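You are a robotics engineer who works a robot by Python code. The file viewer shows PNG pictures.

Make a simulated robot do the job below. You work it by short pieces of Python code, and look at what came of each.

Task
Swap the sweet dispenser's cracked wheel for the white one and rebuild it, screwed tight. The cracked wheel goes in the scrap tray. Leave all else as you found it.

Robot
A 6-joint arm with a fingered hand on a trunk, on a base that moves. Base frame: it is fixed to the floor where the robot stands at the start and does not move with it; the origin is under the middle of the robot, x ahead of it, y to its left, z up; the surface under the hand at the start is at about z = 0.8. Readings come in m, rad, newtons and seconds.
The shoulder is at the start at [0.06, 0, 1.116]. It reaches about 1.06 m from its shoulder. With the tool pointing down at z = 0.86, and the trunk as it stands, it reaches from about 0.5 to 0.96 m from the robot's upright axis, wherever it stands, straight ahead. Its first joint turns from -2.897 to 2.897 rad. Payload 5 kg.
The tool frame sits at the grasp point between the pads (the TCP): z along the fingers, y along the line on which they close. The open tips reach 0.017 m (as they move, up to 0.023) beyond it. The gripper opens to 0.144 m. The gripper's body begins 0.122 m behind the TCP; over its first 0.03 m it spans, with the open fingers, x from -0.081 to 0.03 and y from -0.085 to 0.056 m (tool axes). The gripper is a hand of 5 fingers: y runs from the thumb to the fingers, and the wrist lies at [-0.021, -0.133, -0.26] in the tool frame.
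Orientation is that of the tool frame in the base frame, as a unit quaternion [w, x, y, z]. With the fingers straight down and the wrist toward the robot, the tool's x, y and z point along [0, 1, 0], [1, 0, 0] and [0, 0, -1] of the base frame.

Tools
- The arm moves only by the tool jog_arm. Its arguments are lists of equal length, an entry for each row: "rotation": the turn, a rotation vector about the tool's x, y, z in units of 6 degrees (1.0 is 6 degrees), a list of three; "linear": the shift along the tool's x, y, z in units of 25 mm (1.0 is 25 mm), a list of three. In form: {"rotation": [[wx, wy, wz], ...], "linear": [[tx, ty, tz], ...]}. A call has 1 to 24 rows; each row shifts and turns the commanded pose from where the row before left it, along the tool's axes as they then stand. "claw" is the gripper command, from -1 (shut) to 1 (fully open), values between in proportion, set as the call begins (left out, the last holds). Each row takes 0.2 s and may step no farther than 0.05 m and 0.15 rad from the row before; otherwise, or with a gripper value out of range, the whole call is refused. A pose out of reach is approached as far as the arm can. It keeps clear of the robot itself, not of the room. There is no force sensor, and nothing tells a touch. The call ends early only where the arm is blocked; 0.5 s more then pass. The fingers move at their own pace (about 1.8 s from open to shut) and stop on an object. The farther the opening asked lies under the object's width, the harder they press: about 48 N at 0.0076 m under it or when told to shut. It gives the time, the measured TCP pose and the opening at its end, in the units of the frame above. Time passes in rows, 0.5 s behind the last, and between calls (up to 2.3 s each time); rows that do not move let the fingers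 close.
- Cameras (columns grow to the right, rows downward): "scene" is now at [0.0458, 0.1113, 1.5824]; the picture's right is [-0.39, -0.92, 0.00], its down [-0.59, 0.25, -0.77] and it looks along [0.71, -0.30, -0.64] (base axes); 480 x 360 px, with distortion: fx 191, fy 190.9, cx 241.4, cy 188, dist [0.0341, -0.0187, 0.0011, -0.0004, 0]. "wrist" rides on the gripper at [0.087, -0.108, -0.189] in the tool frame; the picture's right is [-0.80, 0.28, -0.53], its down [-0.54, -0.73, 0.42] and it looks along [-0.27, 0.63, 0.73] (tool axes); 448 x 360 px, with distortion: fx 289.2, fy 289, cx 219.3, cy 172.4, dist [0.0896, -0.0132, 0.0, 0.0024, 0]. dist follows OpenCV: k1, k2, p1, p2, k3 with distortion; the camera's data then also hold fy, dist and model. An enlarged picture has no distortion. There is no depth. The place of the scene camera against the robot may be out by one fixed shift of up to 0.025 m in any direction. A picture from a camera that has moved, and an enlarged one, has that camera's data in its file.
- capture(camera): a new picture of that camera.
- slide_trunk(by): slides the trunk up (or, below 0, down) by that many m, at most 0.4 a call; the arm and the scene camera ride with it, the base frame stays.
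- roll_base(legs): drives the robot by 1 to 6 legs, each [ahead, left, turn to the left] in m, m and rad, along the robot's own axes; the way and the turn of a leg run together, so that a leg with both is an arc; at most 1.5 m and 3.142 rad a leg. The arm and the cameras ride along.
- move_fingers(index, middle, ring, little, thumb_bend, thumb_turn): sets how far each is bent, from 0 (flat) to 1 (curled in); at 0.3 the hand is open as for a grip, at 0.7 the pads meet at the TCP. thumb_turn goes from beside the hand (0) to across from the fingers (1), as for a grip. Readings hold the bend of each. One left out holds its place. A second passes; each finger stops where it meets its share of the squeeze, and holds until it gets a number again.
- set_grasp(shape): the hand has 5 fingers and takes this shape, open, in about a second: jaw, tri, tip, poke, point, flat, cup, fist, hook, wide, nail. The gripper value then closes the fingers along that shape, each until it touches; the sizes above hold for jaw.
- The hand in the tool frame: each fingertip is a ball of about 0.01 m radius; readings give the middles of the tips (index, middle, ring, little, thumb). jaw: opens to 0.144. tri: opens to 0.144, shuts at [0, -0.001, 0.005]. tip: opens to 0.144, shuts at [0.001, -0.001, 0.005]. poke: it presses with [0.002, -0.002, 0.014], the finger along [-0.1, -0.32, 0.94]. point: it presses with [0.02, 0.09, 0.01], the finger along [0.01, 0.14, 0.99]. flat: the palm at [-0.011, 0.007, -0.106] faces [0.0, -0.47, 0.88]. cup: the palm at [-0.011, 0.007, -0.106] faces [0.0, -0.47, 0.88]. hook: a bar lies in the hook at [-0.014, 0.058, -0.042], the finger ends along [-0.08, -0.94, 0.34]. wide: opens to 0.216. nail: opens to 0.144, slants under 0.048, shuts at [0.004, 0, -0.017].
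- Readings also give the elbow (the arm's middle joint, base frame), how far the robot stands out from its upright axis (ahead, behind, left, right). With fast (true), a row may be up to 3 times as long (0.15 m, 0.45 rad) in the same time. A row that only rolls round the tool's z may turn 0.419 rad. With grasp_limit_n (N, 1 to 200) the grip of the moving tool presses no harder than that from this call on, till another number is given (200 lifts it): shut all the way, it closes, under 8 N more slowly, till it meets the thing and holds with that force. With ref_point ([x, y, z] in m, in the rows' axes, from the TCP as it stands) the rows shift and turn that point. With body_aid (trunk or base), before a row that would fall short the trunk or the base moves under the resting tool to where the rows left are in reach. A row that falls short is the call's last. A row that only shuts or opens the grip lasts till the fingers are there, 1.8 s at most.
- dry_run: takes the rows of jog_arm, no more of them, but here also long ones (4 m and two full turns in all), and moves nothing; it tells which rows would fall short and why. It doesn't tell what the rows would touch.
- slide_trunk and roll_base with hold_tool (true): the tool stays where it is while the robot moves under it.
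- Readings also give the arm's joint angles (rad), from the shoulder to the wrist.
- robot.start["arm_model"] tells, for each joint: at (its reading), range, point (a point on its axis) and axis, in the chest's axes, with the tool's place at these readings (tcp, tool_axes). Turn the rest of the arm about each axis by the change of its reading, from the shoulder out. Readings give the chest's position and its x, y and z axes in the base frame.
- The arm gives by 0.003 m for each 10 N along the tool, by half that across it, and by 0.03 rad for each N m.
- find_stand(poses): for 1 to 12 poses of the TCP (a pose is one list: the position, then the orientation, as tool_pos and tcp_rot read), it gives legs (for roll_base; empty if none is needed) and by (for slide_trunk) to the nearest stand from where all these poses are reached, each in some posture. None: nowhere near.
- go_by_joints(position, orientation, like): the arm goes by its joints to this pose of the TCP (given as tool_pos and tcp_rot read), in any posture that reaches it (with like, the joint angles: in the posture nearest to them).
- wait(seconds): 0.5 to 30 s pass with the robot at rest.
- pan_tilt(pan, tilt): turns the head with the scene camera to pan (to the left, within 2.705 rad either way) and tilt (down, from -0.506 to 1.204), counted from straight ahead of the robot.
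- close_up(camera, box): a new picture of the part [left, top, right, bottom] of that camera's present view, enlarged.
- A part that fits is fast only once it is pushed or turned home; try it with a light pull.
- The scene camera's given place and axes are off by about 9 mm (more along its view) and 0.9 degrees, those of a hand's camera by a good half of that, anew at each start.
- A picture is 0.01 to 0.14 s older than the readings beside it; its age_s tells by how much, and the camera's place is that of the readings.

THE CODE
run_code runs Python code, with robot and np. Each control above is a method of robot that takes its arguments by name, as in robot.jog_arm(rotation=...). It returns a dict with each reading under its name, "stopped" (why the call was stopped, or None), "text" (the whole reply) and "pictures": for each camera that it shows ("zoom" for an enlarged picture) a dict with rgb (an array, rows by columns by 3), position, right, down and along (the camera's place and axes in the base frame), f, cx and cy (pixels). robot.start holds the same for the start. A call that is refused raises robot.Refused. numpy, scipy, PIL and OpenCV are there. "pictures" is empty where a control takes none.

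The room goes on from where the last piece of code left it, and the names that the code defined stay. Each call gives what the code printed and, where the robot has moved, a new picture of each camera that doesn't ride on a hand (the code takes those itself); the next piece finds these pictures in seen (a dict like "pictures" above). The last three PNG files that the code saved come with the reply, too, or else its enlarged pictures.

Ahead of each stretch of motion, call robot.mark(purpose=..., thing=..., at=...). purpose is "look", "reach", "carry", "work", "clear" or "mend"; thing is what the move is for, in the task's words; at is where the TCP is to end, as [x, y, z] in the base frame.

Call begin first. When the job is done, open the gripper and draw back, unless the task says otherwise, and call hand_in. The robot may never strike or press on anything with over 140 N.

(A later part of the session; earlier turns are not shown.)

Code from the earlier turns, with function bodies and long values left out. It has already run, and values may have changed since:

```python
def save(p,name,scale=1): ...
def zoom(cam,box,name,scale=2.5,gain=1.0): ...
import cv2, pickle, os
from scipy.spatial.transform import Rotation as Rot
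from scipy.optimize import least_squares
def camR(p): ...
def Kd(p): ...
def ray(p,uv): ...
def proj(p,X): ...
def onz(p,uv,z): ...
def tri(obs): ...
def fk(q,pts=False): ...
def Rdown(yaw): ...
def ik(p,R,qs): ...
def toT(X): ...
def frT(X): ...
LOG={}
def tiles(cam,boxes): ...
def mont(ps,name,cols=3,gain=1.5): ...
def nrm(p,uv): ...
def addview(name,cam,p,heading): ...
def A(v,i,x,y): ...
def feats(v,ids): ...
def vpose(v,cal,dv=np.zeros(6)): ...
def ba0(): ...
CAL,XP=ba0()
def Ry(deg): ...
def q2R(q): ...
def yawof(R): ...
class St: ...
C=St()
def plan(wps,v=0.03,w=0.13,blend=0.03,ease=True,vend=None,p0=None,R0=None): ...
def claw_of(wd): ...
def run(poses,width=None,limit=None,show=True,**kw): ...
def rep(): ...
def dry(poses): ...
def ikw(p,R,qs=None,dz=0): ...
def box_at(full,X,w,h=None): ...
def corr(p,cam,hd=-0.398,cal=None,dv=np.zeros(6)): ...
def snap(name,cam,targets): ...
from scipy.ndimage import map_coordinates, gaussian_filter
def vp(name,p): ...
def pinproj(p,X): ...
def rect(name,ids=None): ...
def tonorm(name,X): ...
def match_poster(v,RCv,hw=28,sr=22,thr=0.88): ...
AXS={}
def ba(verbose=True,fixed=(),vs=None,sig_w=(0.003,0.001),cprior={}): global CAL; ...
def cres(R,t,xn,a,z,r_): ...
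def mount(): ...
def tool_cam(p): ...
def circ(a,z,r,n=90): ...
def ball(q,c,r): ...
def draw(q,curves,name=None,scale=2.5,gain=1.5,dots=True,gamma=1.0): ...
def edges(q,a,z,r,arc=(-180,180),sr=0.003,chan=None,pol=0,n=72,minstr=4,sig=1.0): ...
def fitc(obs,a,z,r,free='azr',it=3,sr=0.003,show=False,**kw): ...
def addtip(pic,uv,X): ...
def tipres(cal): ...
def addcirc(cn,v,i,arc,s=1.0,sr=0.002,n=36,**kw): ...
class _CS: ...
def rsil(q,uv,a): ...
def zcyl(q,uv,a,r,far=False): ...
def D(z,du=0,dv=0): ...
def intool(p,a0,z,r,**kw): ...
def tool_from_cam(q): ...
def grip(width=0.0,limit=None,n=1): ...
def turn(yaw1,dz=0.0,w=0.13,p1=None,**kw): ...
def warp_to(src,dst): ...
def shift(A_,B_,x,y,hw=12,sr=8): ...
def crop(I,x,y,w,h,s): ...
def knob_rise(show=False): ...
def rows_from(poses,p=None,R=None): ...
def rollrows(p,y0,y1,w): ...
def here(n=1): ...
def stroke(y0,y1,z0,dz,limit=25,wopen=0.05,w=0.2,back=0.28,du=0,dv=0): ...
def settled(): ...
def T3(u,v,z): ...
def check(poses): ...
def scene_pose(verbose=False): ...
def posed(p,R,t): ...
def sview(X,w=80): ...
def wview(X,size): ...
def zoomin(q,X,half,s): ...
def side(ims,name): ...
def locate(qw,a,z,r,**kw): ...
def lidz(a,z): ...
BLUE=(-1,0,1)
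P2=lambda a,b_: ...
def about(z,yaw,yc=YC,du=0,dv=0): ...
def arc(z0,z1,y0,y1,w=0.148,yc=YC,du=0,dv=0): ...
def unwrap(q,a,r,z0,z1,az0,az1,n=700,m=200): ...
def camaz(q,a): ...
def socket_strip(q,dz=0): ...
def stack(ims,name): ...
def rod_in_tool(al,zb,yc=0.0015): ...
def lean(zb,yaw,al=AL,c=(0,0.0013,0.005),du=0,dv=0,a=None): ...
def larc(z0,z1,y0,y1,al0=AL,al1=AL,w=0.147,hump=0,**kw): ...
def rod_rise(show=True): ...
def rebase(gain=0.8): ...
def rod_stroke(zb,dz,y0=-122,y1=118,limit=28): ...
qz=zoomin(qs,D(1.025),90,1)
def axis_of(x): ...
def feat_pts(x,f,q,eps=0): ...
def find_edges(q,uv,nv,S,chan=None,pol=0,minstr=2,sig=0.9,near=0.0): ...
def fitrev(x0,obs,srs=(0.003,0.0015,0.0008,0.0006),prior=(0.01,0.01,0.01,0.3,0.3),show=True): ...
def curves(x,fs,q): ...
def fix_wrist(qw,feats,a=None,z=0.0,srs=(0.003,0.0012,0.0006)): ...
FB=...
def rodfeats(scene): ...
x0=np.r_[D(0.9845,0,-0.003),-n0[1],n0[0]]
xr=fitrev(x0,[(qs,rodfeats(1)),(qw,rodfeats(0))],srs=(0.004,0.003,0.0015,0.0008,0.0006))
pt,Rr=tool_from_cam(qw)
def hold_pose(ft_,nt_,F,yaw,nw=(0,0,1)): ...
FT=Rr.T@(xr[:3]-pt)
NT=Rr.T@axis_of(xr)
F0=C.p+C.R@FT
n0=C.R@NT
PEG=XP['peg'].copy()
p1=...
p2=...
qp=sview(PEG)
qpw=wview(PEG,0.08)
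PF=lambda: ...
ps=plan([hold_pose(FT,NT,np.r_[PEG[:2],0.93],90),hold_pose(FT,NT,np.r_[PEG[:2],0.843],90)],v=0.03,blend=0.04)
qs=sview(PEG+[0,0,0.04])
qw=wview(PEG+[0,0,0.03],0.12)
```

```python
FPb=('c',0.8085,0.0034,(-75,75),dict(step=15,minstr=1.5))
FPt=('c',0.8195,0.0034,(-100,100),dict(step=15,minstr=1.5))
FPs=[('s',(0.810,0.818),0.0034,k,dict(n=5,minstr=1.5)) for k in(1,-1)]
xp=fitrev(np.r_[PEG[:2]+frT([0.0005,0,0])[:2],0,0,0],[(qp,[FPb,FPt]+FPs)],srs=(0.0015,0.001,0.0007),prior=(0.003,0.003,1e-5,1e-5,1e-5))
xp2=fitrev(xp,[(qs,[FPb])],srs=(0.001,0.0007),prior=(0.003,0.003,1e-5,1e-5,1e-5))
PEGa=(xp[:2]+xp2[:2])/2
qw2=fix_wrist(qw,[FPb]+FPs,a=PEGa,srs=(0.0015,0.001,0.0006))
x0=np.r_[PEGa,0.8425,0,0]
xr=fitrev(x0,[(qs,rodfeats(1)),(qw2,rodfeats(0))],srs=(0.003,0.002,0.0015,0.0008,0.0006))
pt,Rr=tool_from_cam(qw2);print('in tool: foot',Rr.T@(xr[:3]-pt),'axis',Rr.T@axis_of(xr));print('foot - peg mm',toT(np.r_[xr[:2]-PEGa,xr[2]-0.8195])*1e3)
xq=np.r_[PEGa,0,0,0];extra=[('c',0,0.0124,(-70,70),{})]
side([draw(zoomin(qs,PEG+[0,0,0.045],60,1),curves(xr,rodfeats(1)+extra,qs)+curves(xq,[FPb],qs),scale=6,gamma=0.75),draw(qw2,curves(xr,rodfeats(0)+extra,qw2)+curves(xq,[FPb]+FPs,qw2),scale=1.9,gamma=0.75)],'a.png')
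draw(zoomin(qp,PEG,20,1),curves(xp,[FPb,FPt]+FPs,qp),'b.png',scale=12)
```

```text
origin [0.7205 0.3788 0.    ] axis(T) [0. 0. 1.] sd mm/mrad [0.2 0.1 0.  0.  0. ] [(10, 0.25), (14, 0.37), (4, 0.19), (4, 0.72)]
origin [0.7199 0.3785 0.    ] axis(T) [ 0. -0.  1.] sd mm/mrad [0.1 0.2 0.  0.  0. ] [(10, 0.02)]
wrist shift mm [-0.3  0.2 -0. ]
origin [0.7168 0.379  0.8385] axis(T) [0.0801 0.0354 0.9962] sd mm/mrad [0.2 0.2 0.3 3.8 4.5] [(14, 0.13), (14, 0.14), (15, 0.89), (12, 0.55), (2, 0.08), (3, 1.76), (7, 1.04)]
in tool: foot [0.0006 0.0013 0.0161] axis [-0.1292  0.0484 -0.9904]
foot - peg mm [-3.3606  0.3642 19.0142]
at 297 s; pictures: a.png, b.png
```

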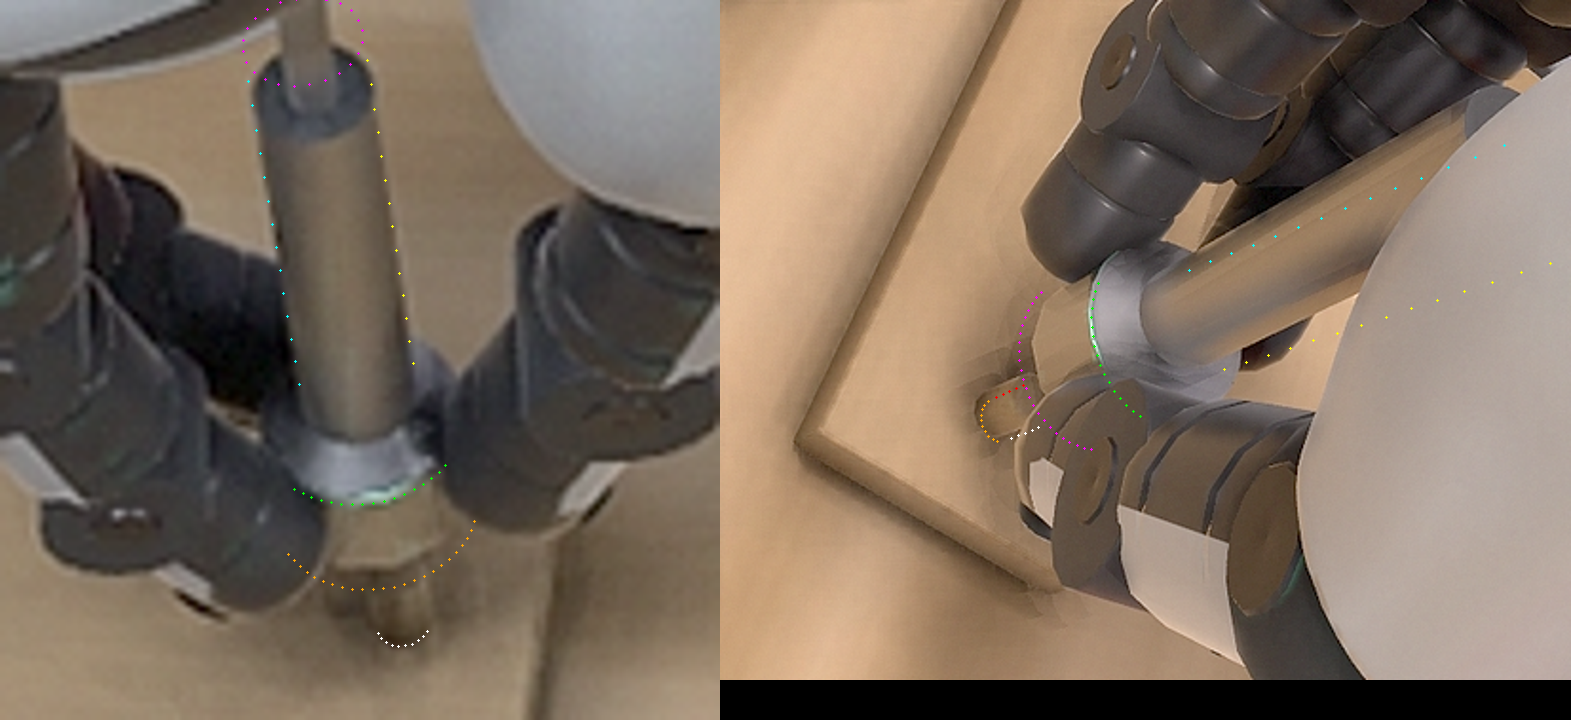

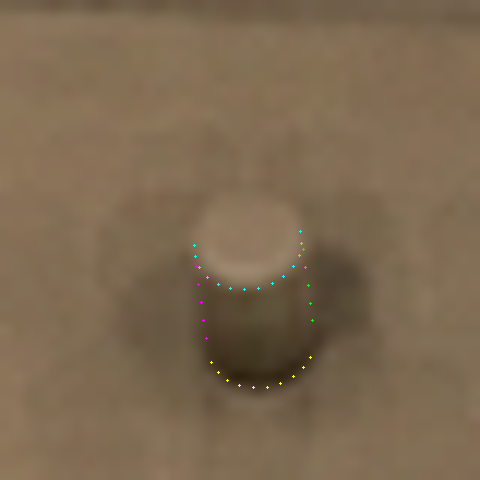

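```python
qz=zoomin(qs,PEG+[0,0,0.045],60,1)
Xs,e1=tri([(qz,(312/6,92/6)),(qw2,((1503-720)/1.9,133/1.9))]);Xb,e2=tri([(qz,(355/6,397/6)),(qw2,((1183-720)/1.9,314/1.9))])
n=(Xs-Xb)/np.linalg.norm(Xs-Xb);print(toT(Xs),toT(Xb),e1,e2,toT(n),np.linalg.norm(Xs-Xb))
def xof(F,n): 
    ax=np.cross([0,0,1],n);return np.r_[F,(ax/max(np.linalg.norm(ax),1e-9)*np.arcsin(np.linalg.norm(ax)))[:2]]
def rodfeats(scene):
    f=[('s',(0.026,0.078),0.007,1,{}) if scene else ('s',(0.026,0.052),0.007,1,{}),('s',(0.026,0.078),0.007,-1,{}),('c',0.0163,0.0124,(-45,35),{}),('c',0.0005,0.0122,(-35,25),{}),('c',0.0215,0.007,(-70,70),dict(step=12))]
    return f+([('c',0.085,0.007,(-180,180),dict(step=15))] if scene else [])
xr=fitrev(xof(Xs-0.085*n,n),[(qs,rodfeats(1)),(qw2,rodfeats(0))],srs=(0.0015,0.001,0.0008,0.0006))
pt,Rr=tool_from_cam(qw2);print('in tool: foot',Rr.T@(xr[:3]-pt),'axis',Rr.T@axis_of(xr));print('foot - peg mm',toT(np.r_[xr[:2]-PEGa,xr[2]-0.8195])*1e3)
side([draw(qz,curves(xr,rodfeats(1),qs)+curves(xq,[FPb],qs),scale=6,gamma=0.75),draw(qw2,curves(xr,rodfeats(0),qw2)+curves(xq,[FPb]+FPs,qw2),scale=1.9,gamma=0.75)],'a.png')
```

```text
[0.7107 0.3786 0.9284] [0.7161 0.3795 0.8627] [0.0010578000615918959, 0.0010578000615918293] [0.00016004951940672022, 0.00016004951940669905] [-0.0827 -0.0142  0.9965] 0.0659287293121652
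origin [0.717  0.3788 0.8428] axis(T) [-0.0541  0.0037  0.9985] sd mm/mrad [0.2 0.1 0.2 1.7 2.5] [(14, 0.14), (14, 0.18), (12, 0.68), (10, 1.06), (11, 0.18), (22, 0.42), (14, 0.19), (14, 0.13), (9, 0.6), (8, 0.4), (5, 0.74)]
in tool: foot [0.0002 0.0011 0.0119] axis [ 0.0047  0.0168 -0.9998]
foot - peg mm [-3.2291  0.1911 23.2552]
at 297 s; pictures: a.png
```

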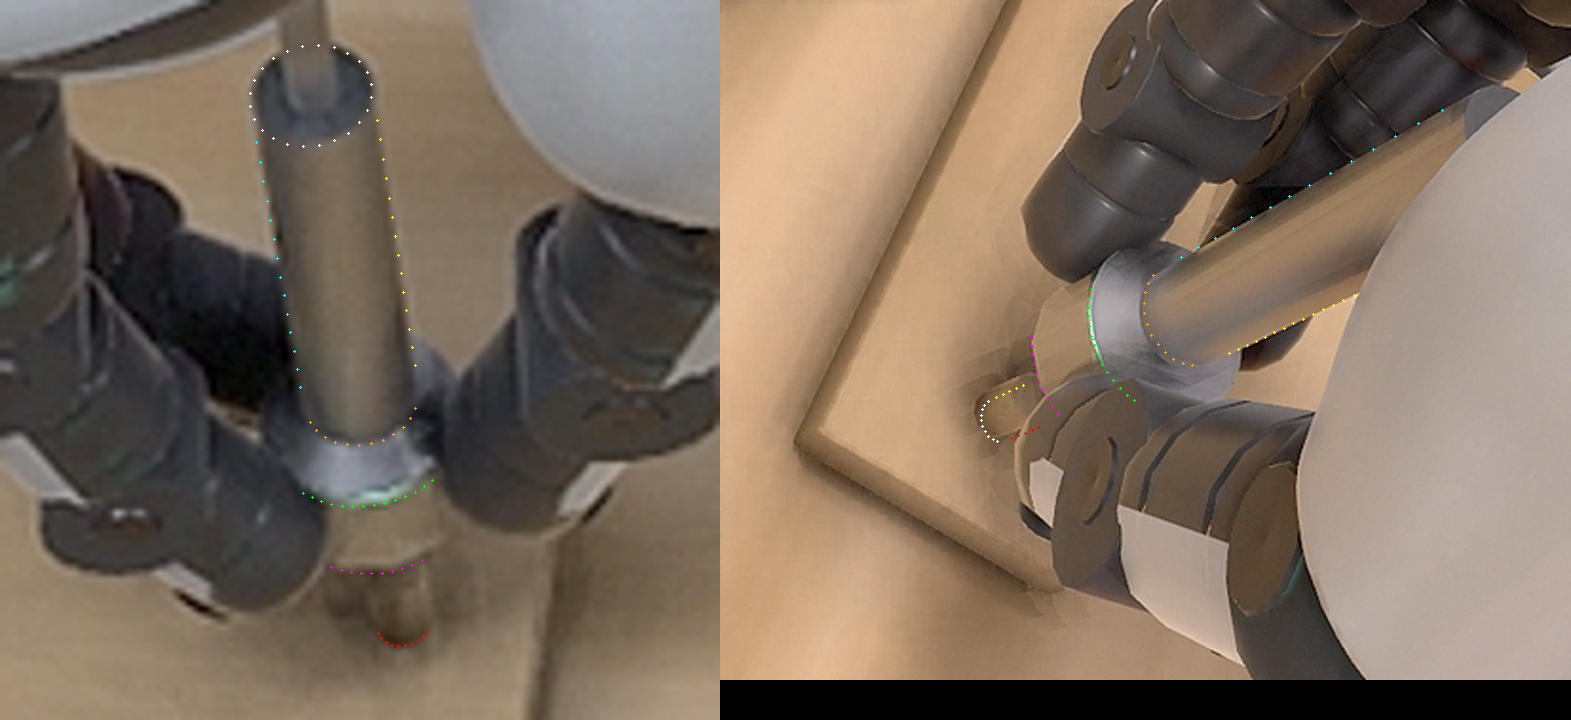

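```python
def corrected(x,F,tilt=1.0):
    n=axis_of(x);ax=np.cross(n,[0,0,1.]);dR=Rot.from_rotvec(tilt*ax).as_matrix()
    return (np.array(F)+dR@(C.p-x[:3]),dR@C.R)
run(plan([corrected(xr,np.r_[PEGa,0.8235])],v=0.007,w=0.03));settled();scene_pose()
qs=sview(PEG+[0,0,0.04]);qw=wview(PEG+[0,0,0.02],0.13)
side([draw(zoomin(qs,PEG+[0,0,0.03],60,1),curves(np.r_[PEGa,0.8235,0,0],rodfeats(1),qs),scale=6,gamma=0.75),draw(qw,curves(np.r_[PEGa,0.8235,0,0],rodfeats(0),qw),scale=1.9,gamma=0.75)],'a.png')
```

```text
t 298.6 cmdT [0.7232 0.3761 0.8364] yaw 90.0 err mm(T) [ 0.1  0.2 -0.2] rot mrad(T) [-1.6 -0.2  0.8] w 0.0145 bend [0.67, 0.67, 1.0, 1.0, 0.66, 1.0] q [-0.264, 0.593, 0.0, 1.859, 0.768, 0.906, -2.323] chestz 1.1161
settled err mm [-1.  -0.5  0.3] mrad [-2.4 -0.7  1.6]
at 299 s; pictures: scene, a.png
```

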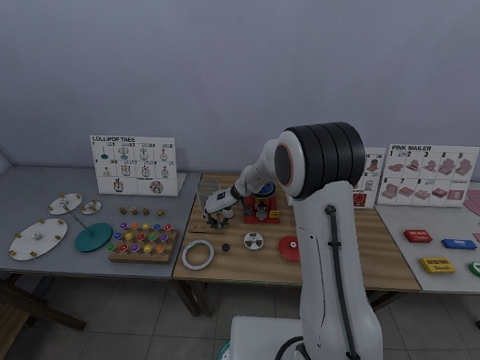

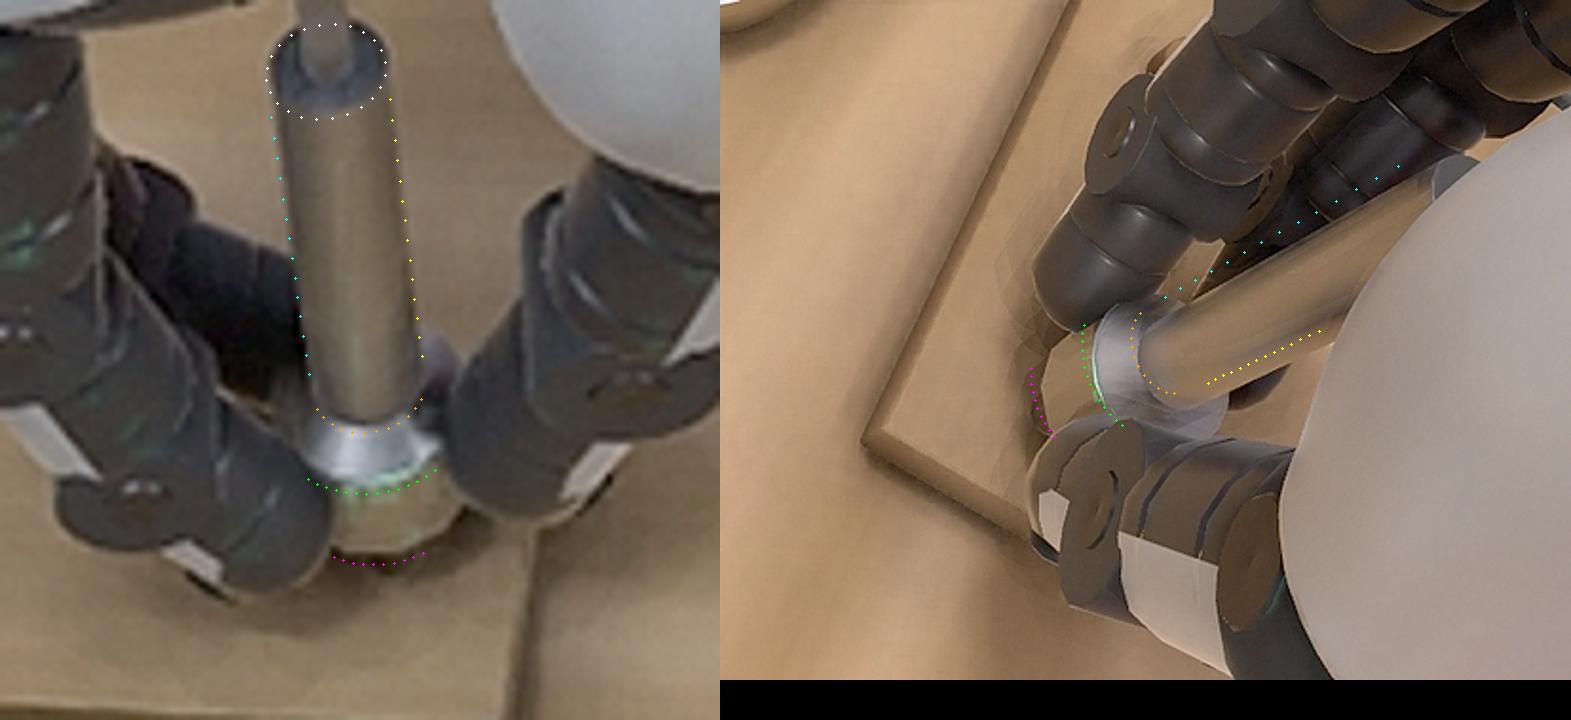

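```python
def ortho(q,X,half,res=0.0002):
    g=np.arange(-half,half+1e-9,res);A_,B_=np.meshgrid(g,g);P=np.stack([X[0]+A_,X[1]+B_,np.full(A_.shape,X[2])],-1)
    uv=pinproj(q,P.reshape(-1,3)).reshape(A_.shape+(2,)).astype(np.float32);return cv2.remap(q['rgb'],uv[...,0],uv[...,1],cv2.INTER_CUBIC)
def reg_plane(qr,qn,X,half=0.008,sr=0.004,res=0.0002):
    a=ortho(qr,X,half,res).astype(np.float32);b_=ortho(qn,X,half+sr,res).astype(np.float32)
    m=cv2.matchTemplate(gaussian_filter(b_,(1.5,1.5,0)),gaussian_filter(a,(1.5,1.5,0)),cv2.TM_CCOEFF_NORMED);_,mx,_,(i,k)=cv2.minMaxLoc(m);c=(m.shape[0]-1)/2
    dx=(m[k,i-1]-m[k,i+1])/(2*(m[k,i-1]-2*mx+m[k,i+1]));dy=(m[k-1,i]-m[k+1,i])/(2*(m[k-1,i]-2*mx+m[k+1,i]))
    d=np.array([(i+dx-c)*res,(k+dy-c)*res,0]);print('match %.3f shift mm'%mx,np.round(toT(-d)*1e3,2));return posed(qn,camR(qn),qn['position']-d)
cor=onz(qw2,((812-720)/1.9,435/1.9),0.8085);print(toT(cor))
qw3=reg_plane(qw2,qw,cor)
xr=fitrev(np.r_[PEGa+frT([0.0015,0,0])[:2],0.8240,0,0],[(qs,rodfeats(1)),(qw3,rodfeats(0))],srs=(0.0015,0.001,0.0008,0.0006))
pt,Rr=tool_from_cam(qw3);print('in tool: foot',Rr.T@(xr[:3]-pt),'axis',Rr.T@axis_of(xr));print('foot - peg mm',toT(np.r_[xr[:2]-PEGa,xr[2]-0.8195])*1e3)
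side([draw(zoomin(qs,PEG+[0,0,0.03],60,1),curves(xr,rodfeats(1),qs),scale=6,gamma=0.75),draw(qw3,curves(xr,rodfeats(0),qw3),scale=1.9,gamma=0.75)],'a.png')
```

```text
[0.6931 0.3612 0.8085]
match 0.982 shift mm [-1.57  1.22  0.  ]
origin [0.7204 0.3781 0.8249] axis(T) [-0.0055  0.0049  1.    ] sd mm/mrad [0.2 0.1 0.2 1.7 2.4] [(14, 0.3), (13, 0.26), (12, 0.79), (10, 0.82), (11, 0.24), (21, 0.38), (13, 0.19), (14, 0.08), (10, 0.79), (8, 0.33), (3, 0.93)]
in tool: foot [0.0003 0.0011 0.0119] axis [ 0.0019  0.0191 -0.9998]
foot - peg mm [ 0.1758 -0.5203  5.4199]
at 299 s; pictures: a.png
```

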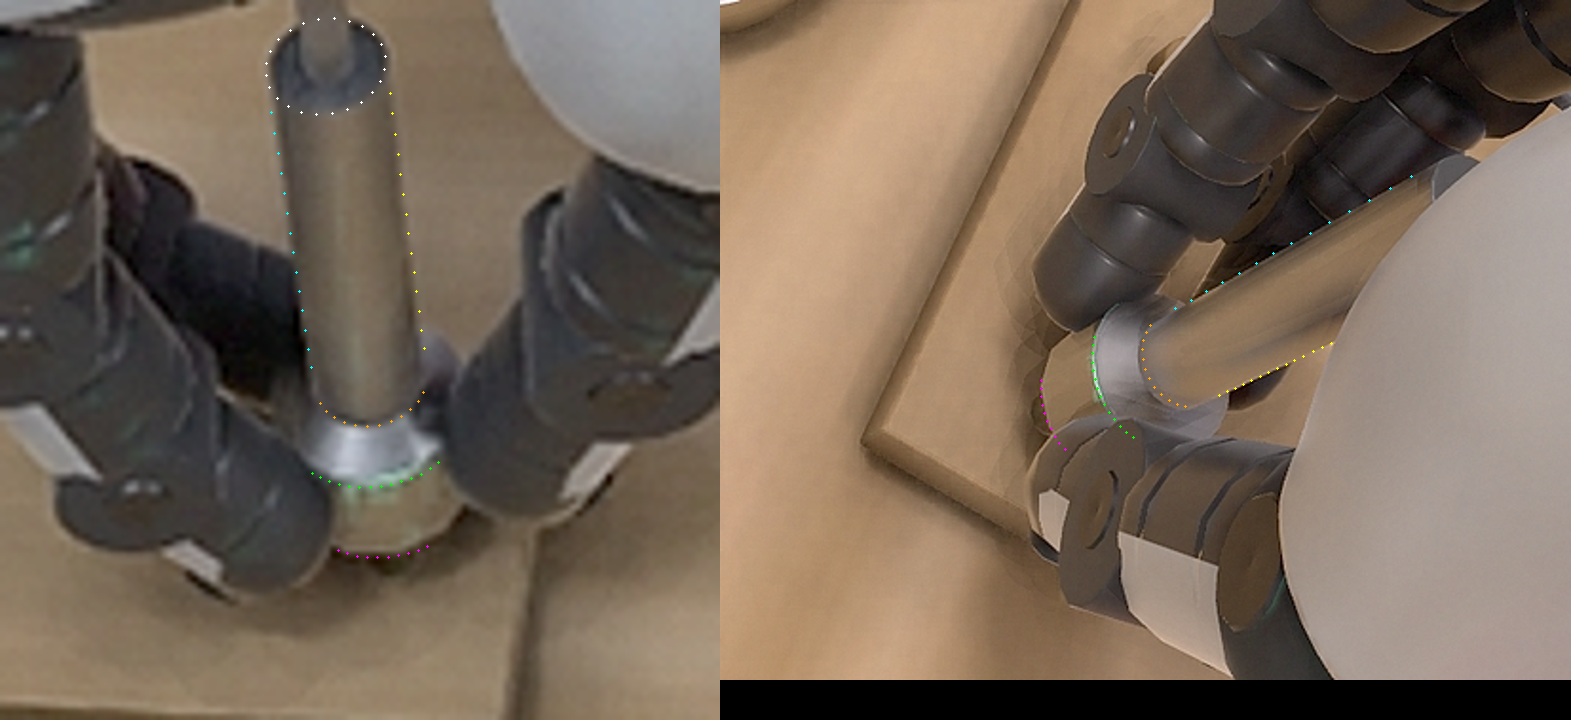

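```python
pc_,Rc_=corrected(xr,np.r_[PEGa,0.8215]);ps=plan([(pc_,Rc_),(pc_-[0,0,0.0085],Rc_)],v=0.0025,blend=0.001,ease=False)
run(ps);settled();scene_pose()
qs=sview(PEG+[0,0,0.04]);qw=wview(PEG+[0,0,0.02],0.13);qw3=reg_plane(qw2,qw,cor)
xr=fitrev(np.r_[PEGa,0.8132,0,0],[(qs,rodfeats(1)),(qw3,rodfeats(0))],srs=(0.0015,0.001,0.0008,0.0006))
pt,Rr=tool_from_cam(qw3);print('in tool: foot',Rr.T@(xr[:3]-pt),'axis',Rr.T@axis_of(xr));print('foot - peg mm',toT(np.r_[xr[:2]-PEGa,xr[2]-0.8195])*1e3)
side([draw(zoomin(qs,PEG+[0,0,0.03],60,1),curves(xr,rodfeats(1),qs),scale=6,gamma=0.75),draw(qw3,curves(xr,rodfeats(0),qw3),scale=1.9,gamma=0.75)],'a.png')
```

```text
t 299.9 cmdT [0.7231 0.3766 0.8245] yaw 90.0 err mm(T) [-0.2  0.5  9.1] rot mrad(T) [ 6.   3.  -1.1] w 0.0154 bend [0.68, 0.68, 1.0, 1.0, 0.66, 1.0] q [-0.26, 0.609, 0.0, 1.847, 0.778, 0.916, -2.335] chestz 1.1155
settled err mm [0.6 0.2 8.8] mrad [ 5.7  2.1 -1.1]
match 0.979 shift mm [-2.37  1.18  0.  ]
origin [0.7212 0.3797 0.8089] axis(T) [0.048  0.0142 0.9987] sd mm/mrad [0.2 0.1 0.2 2.  3.1] [(12, 0.16), (13, 0.17), (12, 0.32), (2, 1.33), (2, 0.88), (15, 0.28), (13, 0.18), (13, 0.09), (2, 1.41), (5, 1.2), (10, 0.61)]
in tool: foot [0.0001 0.0011 0.0244] axis [-0.0432  0.0414 -0.9982]
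foot - peg mm [  0.975    1.0938 -10.5577]
at 300 s; pictures: scene, a.png
```

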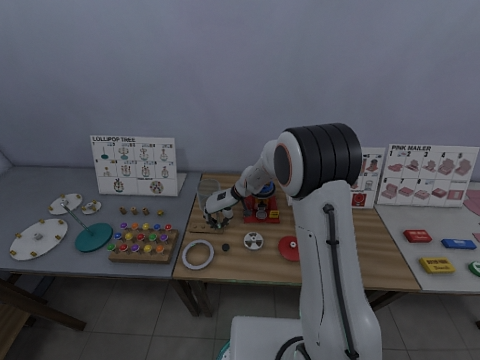

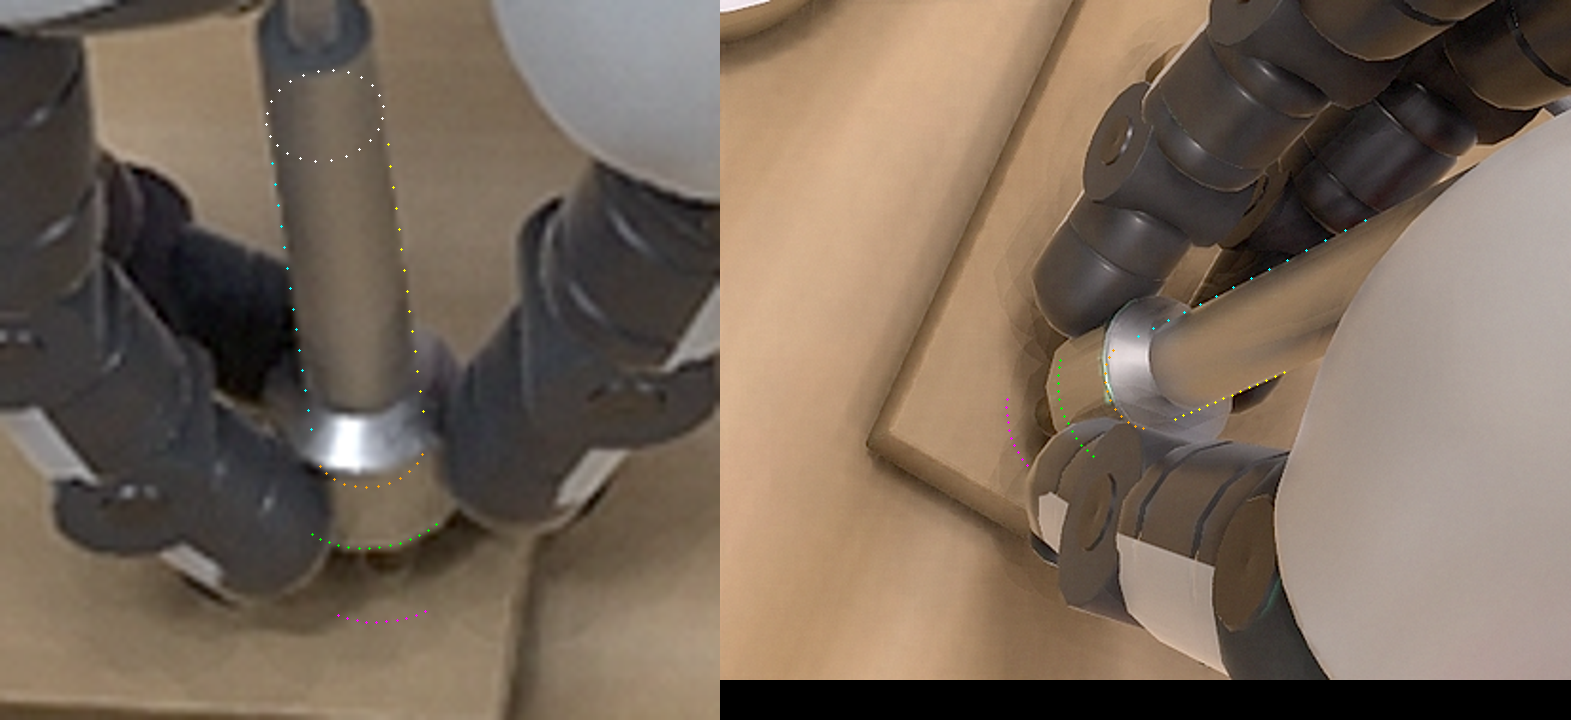

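```python
robot.mark(purpose='mend',thing='rod',at=list(C.p+[0,0,0.003]))
run(plan([(C.p+[0,0,0.0135]+frT([-0.0016,-0.0005,0]),C.R.copy())],v=0.006));settled();scene_pose()
# peg again: heights from the contact and the joint fit
FPb=('c',0.8112,0.0034,(-75,75),dict(step=15,minstr=1.5));FPt=('c',0.8222,0.0034,(-100,100),dict(step=15,minstr=1.5));FPs=[('s',(0.8127,0.8207),0.0034,k,dict(n=5,minstr=1.5)) for k in(1,-1)]
xp=fitrev(np.r_[PEG[:2],0,0,0],[(qp,[FPb,FPt]+FPs)],srs=(0.0015,0.001,0.0007),prior=(0.003,0.003,1e-5,1e-5,1e-5));PEGa=xp[:2].copy()
xw_=fitrev(np.r_[PEGa,0,0,0],[(qw2,[FPb]+FPs)],srs=(0.002,0.001,0.0006),prior=(0.003,0.003,1e-5,1e-5,1e-5))
qw2=posed(qw2,camR(qw2),qw2['position']+np.r_[PEGa-xw_[:2],0])
cor=onz(qw2,pinproj(qw2,cor+np.r_[PEGa-xw_[:2],0])[0],0.8112)
qs=sview(PEG+[0,0,0.04]);qw=wview(PEG+[0,0,0.02],0.13);qw3=reg_plane(qw2,qw,cor)
pt,Rr=tool_from_cam(qw3);F0=pt+Rr@np.array([0,0.0011,0.010]);n0=Rr@np.array([-0.03,0.03,-1])
xr=fitrev(xof(F0,n0/np.linalg.norm(n0)),[(qs,rodfeats(1)),(qw3,rodfeats(0))],srs=(0.002,0.0015,0.001,0.0008,0.0006))
print('in tool: foot',Rr.T@(xr[:3]-pt),'axis',Rr.T@axis_of(xr));print('foot - peg mm',toT(np.r_[xr[:2]-PEGa,xr[2]-0.8222])*1e3)
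xq=np.r_[PEGa,0,0,0]
side([draw(zoomin(qs,PEG+[0,0,0.045],60,1),curves(xr,rodfeats(1),qs)+curves(xq,[FPb],qs),scale=6,gamma=0.75),draw(qw3,curves(xr,rodfeats(0),qw3)+curves(xq,[FPb],qw3),scale=1.9,gamma=0.75)],'a.png')
```

```text
t 301.0 cmdT [0.7215 0.3761 0.838 ] yaw 90.0 err mm(T) [ 0.1  1.3 -0.2] rot mrad(T) [0.1 1.8 0.8] w 0.0153 bend [0.68, 0.68, 1.0, 1.0, 0.66, 1.0] q [-0.26, 0.593, 0.0, 1.859, 0.768, 0.918, -2.327] chestz 1.1159
settled err mm [0.4 0.3 0.3] mrad [1.8 0.6 0.9]
origin [0.7187 0.3784 0.    ] axis(T) [ 0. -0.  1.] sd mm/mrad [0.2 0.1 0.  0.  0. ] [(10, 0.24), (14, 0.36), (4, 0.19), (4, 0.69)]
origin [0.7188 0.3777 0.    ] axis(T) [ 0. -0.  1.] sd mm/mrad [0.1 0.1 0.  0.  0. ] [(4, 0.87), (3, 0.52), (4, 1.25)]
match 0.980 shift mm [-2.84  1.11  0.  ]
origin [0.7181 0.3779 0.8287] axis(T) [0.0283 0.0217 0.9994] sd mm/mrad [0.1 0.1 0.2 1.7 1.8] [(14, 0.18), (14, 0.18), (14, 1.05), (10, 0.33), (11, 0.46), (21, 0.23), (13, 0.3), (14, 0.27), (11, 0.69), (7, 0.16), (7, 1.1)]
in tool: foot [0.0009 0.0002 0.0096] axis [-0.0251  0.0449 -0.9987]
foot - peg mm [-0.6531 -0.4248  6.4801]
at 301 s; pictures: scene, a.png
```

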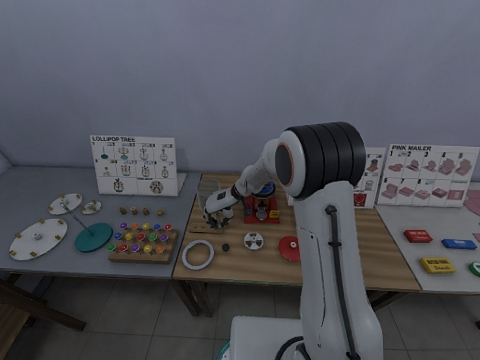

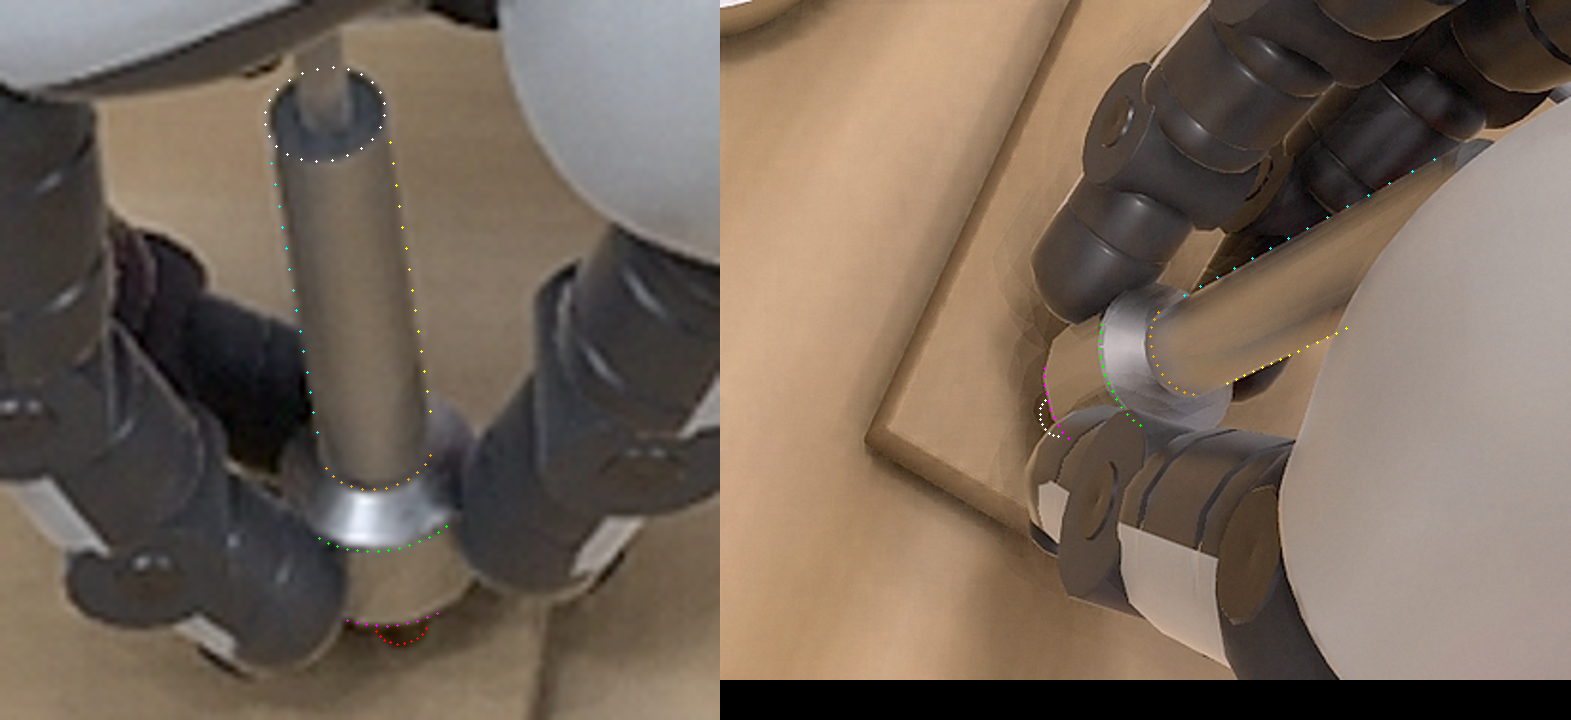

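```python
def repose(qn,qr): return posed(qn,camR(qr),qr['position'])
qq=repose(wview(np.r_[PEGa,0.8112],0.03),qw3)
def contrast(q,lo=2,hi=98):
    r=dict(q);a=q['rgb'].astype(float);l,h=np.percentile(a.mean(2),[lo,hi]);r['rgb']=np.clip((a-l*0.8)/(h*1.3-l*0.8)*255,0,255).astype(np.uint8);return r
cs=[circ(PEGa,0.8112,0.0034,30),circ(PEGa,0.8222,0.0034,30)]
xpw=fitrev(np.r_[PEGa+frT([0,-0.002,0])[:2],0,0,0],[(qpw,[('c',0.8222,0.0034,(-180,180),dict(step=12,minstr=1.5))])],srs=(0.002,0.001,0.0006),prior=(0.004,0.004,1e-5,1e-5,1e-5))
cs2=[circ(xpw[:2],0.8112,0.0034,30),circ(xpw[:2],0.8222,0.0034,30)]
side([draw(contrast(zoomin(qq,np.r_[PEGa,0.8112],60,1)),cs,scale=4,gain=1),draw(contrast(zoomin(qw2,np.r_[PEGa,0.815],30,1)),cs,scale=8,gain=1),draw(contrast(zoomin(qpw,np.r_[xpw[:2],0.816],40,1)),cs2,scale=6,gain=1)],'a.png')
```

```text
origin [0.7195 0.3767 0.    ] axis(T) [ 0. -0.  1.] sd mm/mrad [0. 0. 0. 0. 0.] [(27, 0.34)]
at 301 s; pictures: a.png
```

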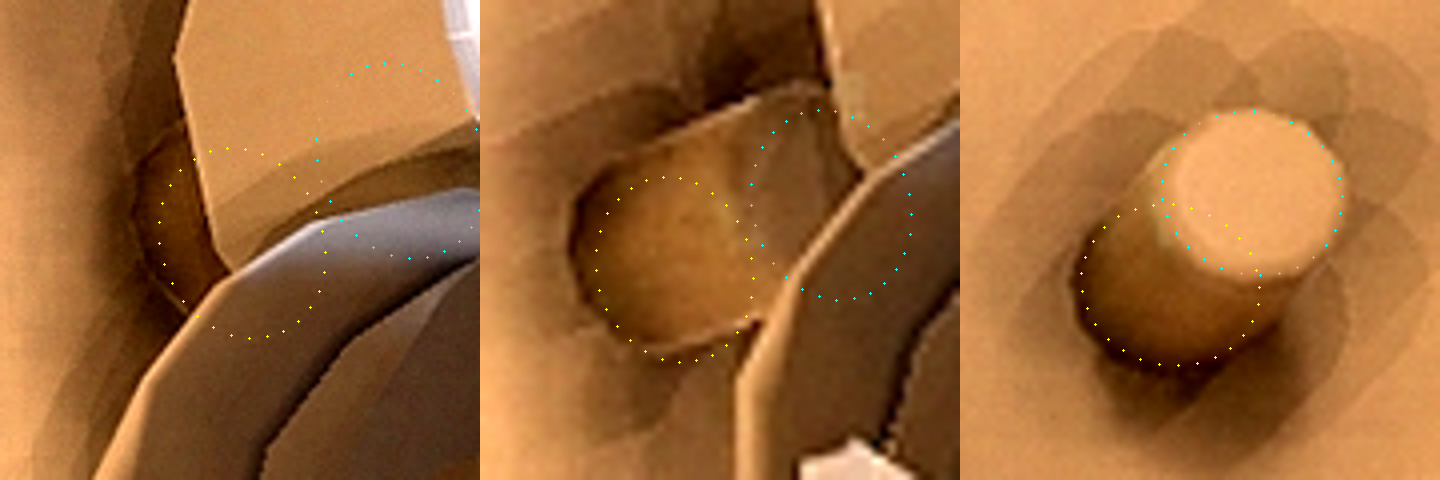

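```python
Xb=np.r_[PEGa,0.8108];uv=pinproj(qq,Xb)[0];d=onz(qq,uv+[-4.5,-3.8],0.8108)-Xb;print(toT(d))
qq2=posed(qq,camR(qq),qq['position']-d)
FPb=('c',0.8108,0.0036,(-70,30),dict(step=8,minstr=1.0))
qw4=repose(qw3,qq2)
xr=fitrev(xr,[(qs,rodfeats(1)),(qw4,rodfeats(0))],srs=(0.0015,0.001,0.0008,0.0006))
pt,Rr=tool_from_cam(qw4);print('tool err',toT(pt-C.p)*1e3,'in tool: foot',Rr.T@(xr[:3]-pt),'axis',Rr.T@axis_of(xr));print('foot - peg mm',toT(np.r_[xr[:2]-PEGa,xr[2]-0.8228])*1e3)
xw1=fitrev(xr,[(qw4,rodfeats(0))],srs=(0.001,0.0006),prior=(0.01,0.01,1e-5,.3,.3));xs1=fitrev(xr,[(qs,rodfeats(1))],srs=(0.001,0.0006),prior=(0.01,0.01,1e-5,.01,.01))
cs=[circ(PEGa,0.8108,0.0036,30),circ(PEGa,0.8228,0.0036,30)]
side([draw(contrast(zoomin(qq2,Xb,90,1)),cs+curves(xr,rodfeats(0),qq2),scale=4,gain=1),draw(zoomin(qs,Xb+[0,0,0.015],30,1),cs+curves(xr,rodfeats(1),qs),scale=12,gamma=0.75)],'a.png')
```

```text
[-0.0009  0.0002  0.    ]
origin [0.7195 0.3784 0.8273] axis(T) [0.0242 0.0188 0.9995] sd mm/mrad [0.1 0.1 0.2 1.6 1.8] [(14, 0.11), (13, 0.08), (14, 0.61), (10, 0.22), (10, 0.88), (21, 0.22), (12, 0.21), (14, 0.13), (8, 0.35), (7, 0.24), (4, 1.22)]
tool err [-1.5979  1.2711  0.269 ] in tool: foot [0.0003 0.0008 0.011 ] axis [-0.021   0.042  -0.9989]
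foot - peg mm [0.7918 0.0692 4.4656]
origin [0.7195 0.3782 0.8273] axis(T) [0.0282 0.028  0.9992] sd mm/mrad [0.1 0.1 0.  4.3 6.2] [(12, 0.08), (14, 0.07), (7, 0.44), (7, 0.27), (5, 1.22)]
origin [0.7194 0.3787 0.8273] axis(T) [0.0277 0.0142 0.9995] sd mm/mrad [0.1 0.2 0.  2.6 2.3] [(14, 0.09), (13, 0.14), (14, 0.68), (10, 0.12), (11, 0.82), (21, 0.2)]
at 301 s; pictures: a.png
```

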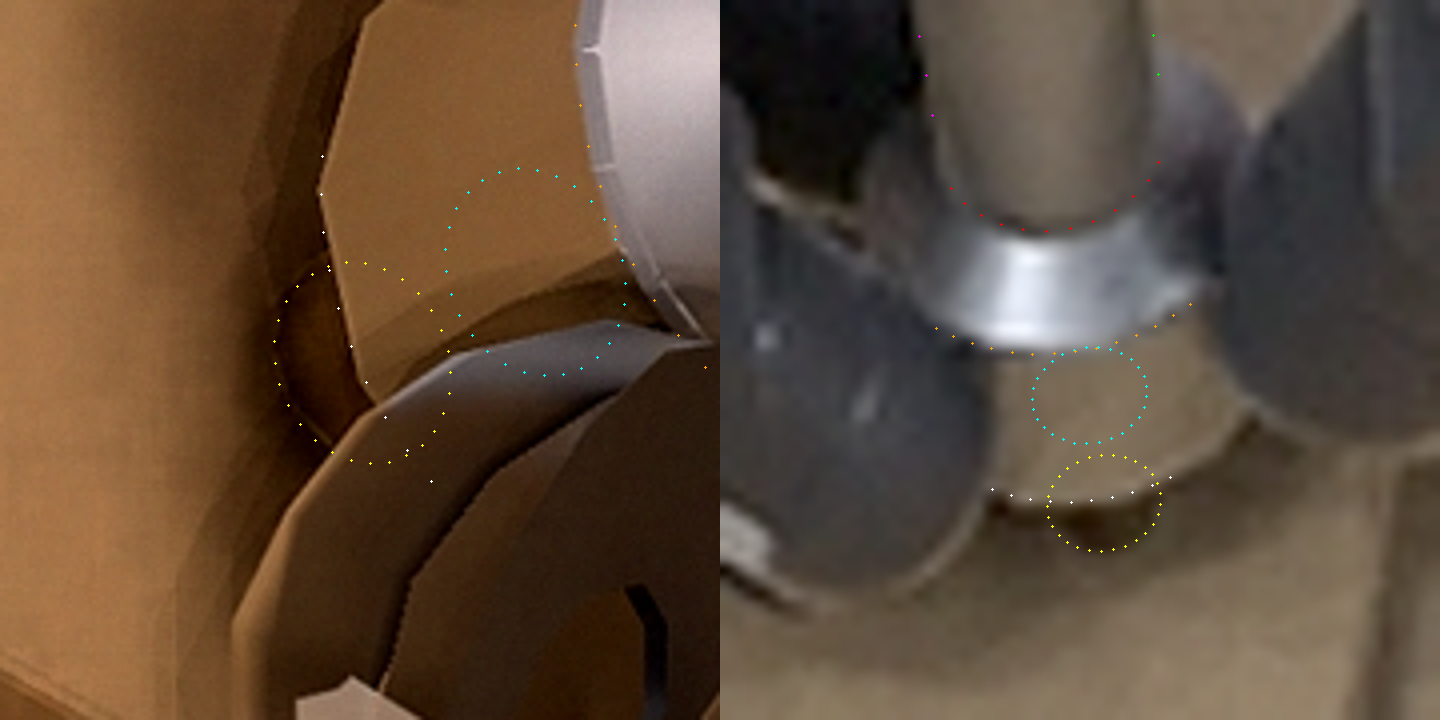

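```python
pc_,Rc_=corrected(xr,np.r_[PEGa,0.8250]);ps=plan([(pc_,Rc_)],v=0.002,w=0.015,ease=False)+[(pc_,Rc_)]+[(pc_-[0,0,d],Rc_) for d in (0.0018,0.0036,0.0054)]
run(ps);settled()
```

```text
t 302.8 cmdT [0.7204 0.3758 0.8303] yaw 90.0 err mm(T) [ 0.5  0.5 -0.3] rot mrad(T) [-0.6  7.2  0.7] w 0.0153 bend [0.68, 0.68, 1.0, 1.0, 0.66, 1.0] q [-0.255, 0.597, 0.0, 1.883, 0.829, 0.897, -2.393] chestz 1.1161
settled err mm [-0.4 -0.6  0.4] mrad [-1.8  4.6 -1. ]
at 303 s; pictures: scene
```

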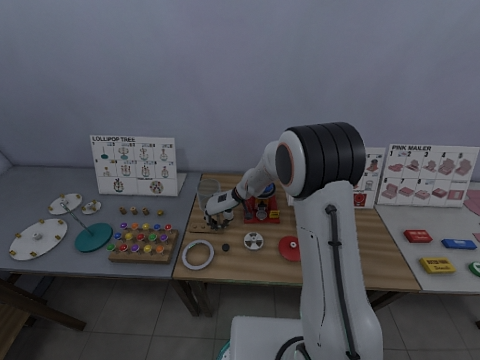

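```python
robot.mark(purpose='carry',thing='rod',at=list(C.p-[0,0,0.003]))
run([(C.p-[0,0,0.0016],C.R.copy()),(C.p-[0,0,0.0032],C.R.copy())]);settled()
ROD_PARK=dict(cmd=C.p.copy(),R=C.R.copy(),tcp=np.array(C.last['tool_pos']))
run(here(2),width=0.026)
scene_pose();qs=sview(PEG+[0,0,0.04]);qw=wview(PEG+[0,0,0.02],0.13)
side([draw(zoomin(qs,PEG+[0,0,0.04],60,1),curves(np.r_[PEGa,0.811,0,0],rodfeats(1),qs),scale=6,gamma=0.75),draw(qw,curves(np.r_[PEGa,0.811,0,0],rodfeats(0),qw),scale=1.9,gamma=0.75)],'a.png')
```

```text
t 303.7 cmdT [0.7204 0.3758 0.8271] yaw 90.0 err mm(T) [-1.5 -0.1 -0.6] rot mrad(T) [-0.2  5.2  2.6] w 0.0153 bend [0.68, 0.68, 1.0, 1.0, 0.66, 1.0] q [-0.255, 0.602, 0.0, 1.883, 0.836, 0.892, -2.4] chestz 1.116
settled err mm [-0.1 -0.1  0.2] mrad [-0.7  5.1 -0.3]
t 305.4 cmdT [0.7204 0.3758 0.8271] yaw 90.0 err mm(T) [-1.4 -0.2 -0.5] rot mrad(T) [-0.6  7.2  2.6] w 0.0246 bend [0.62, 0.63, 0.97, 0.98, 0.63, 1.0] q [-0.255, 0.604, 0.0, 1.883, 0.834, 0.894, -2.4] chestz 1.1161
at 305 s; pictures: scene, a.png
```

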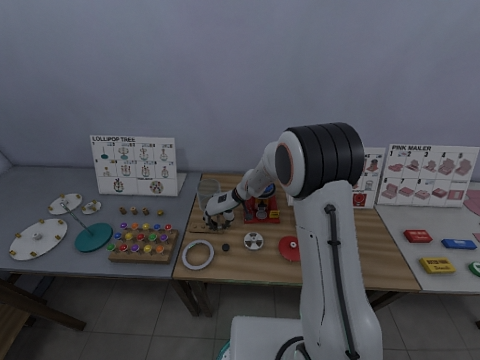

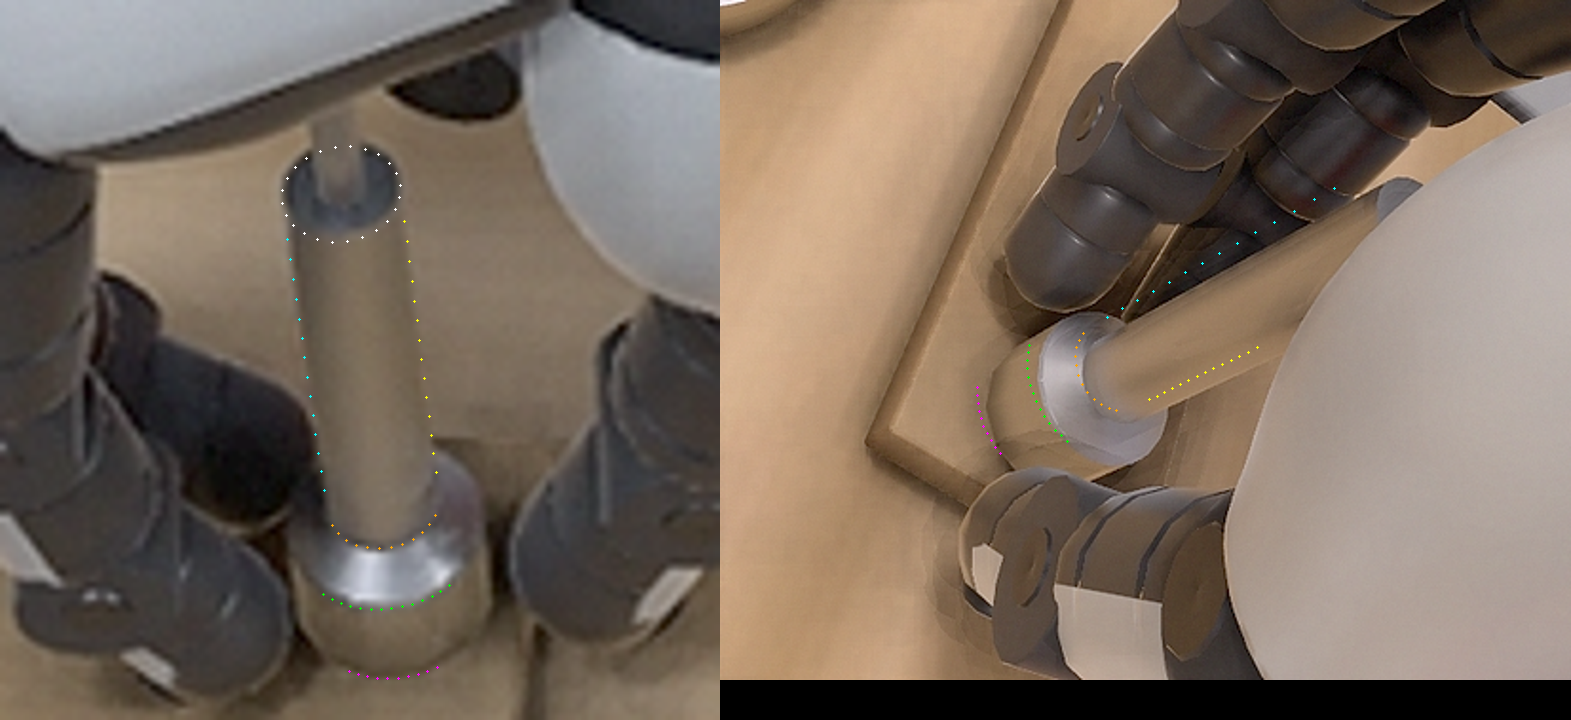

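```python
robot.mark(purpose='clear',thing='rod',at=list(C.p+[0,0,0.14]))
p0=C.p.copy()
ps=plan([(p0+[0,0,0.145],Ry(90))],v=0.03)[:-1];run(ps,width=0.036,show=False)
AGY=34
robot.mark(purpose='reach',thing='agitator',at=list(D(0.977)))
ps=plan([(p0+[0,0,0.20],Ry(85)),(D(1.04),Ry(42)),(D(1.008),Ry(AGY))],v=0.035,blend=0.03);check(ps);run(ps,width=0.031);rebase(0.6);scene_pose(True)
qs=sview(D(0.97));qw=wview(D(0.96),0.14)
FB2=[('c',0.9561,0.0398,(-180,180),dict(chan=BLUE,pol=1,minstr=5)),('c',0.9561,0.05,[(95,265)],dict(chan=BLUE,pol=-1,minstr=5))]
qw=fix_wrist(qw,FB2);pt,Rr=tool_from_cam(qw);print('tool err',toT(pt-C.p)*1e3)
ft=np.array(C.last['fingertips']);tips=pt+ft@Rr.T-[0,0,0.031]
side([draw(zoomin(qs,D(0.975),85,1),[],scale=4,gamma=0.75),draw(qw,[circ(AXS['D'],0.976,0.011),circ(AXS['D'],0.987,0.003,20)]+[circ(t_[:2],0.969,0.0095,40) for t_ in tips[[0,1,4]]],scale=1.9,gamma=0.75)],'a.png')
draw(zoomin(sview(PEG+[0,0,0.05]),PEG+[0,0,0.05],90,1),[],'b.png',scale=3)
```

```text
rows 12 ik err 0.0000 lo [-0.27  0.27  0.    1.64  0.42  0.7  -2.05] hi [ 0.03  0.36  0.    1.82  0.5   1.12 -1.23]
t 310.5 cmdT [0.8779 0.1903 1.008 ] yaw 34.0 err mm(T) [ 0.6 -0.7 -0.6] rot mrad(T) [-5.8  1.7  1.7] w 0.0294 bend [0.61, 0.62, 0.95, 0.96, 0.62, 1.0] q [0.005, 0.363, 0.0, 1.71, 0.445, 0.705, -1.22] chestz 1.1161
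rebase mm [ 0.4  0.2 -0.5]
scene drift mrad [ 0.    0.02 -0.08] n 24 rms px 0.28 [0.3116 0.1524 1.5709]
wrist shift mm [-0.6 -1.  -0.3]
tool err [-0.0814  0.2004 -0.7926]
at 311 s; pictures: scene, a.png, b.png
```

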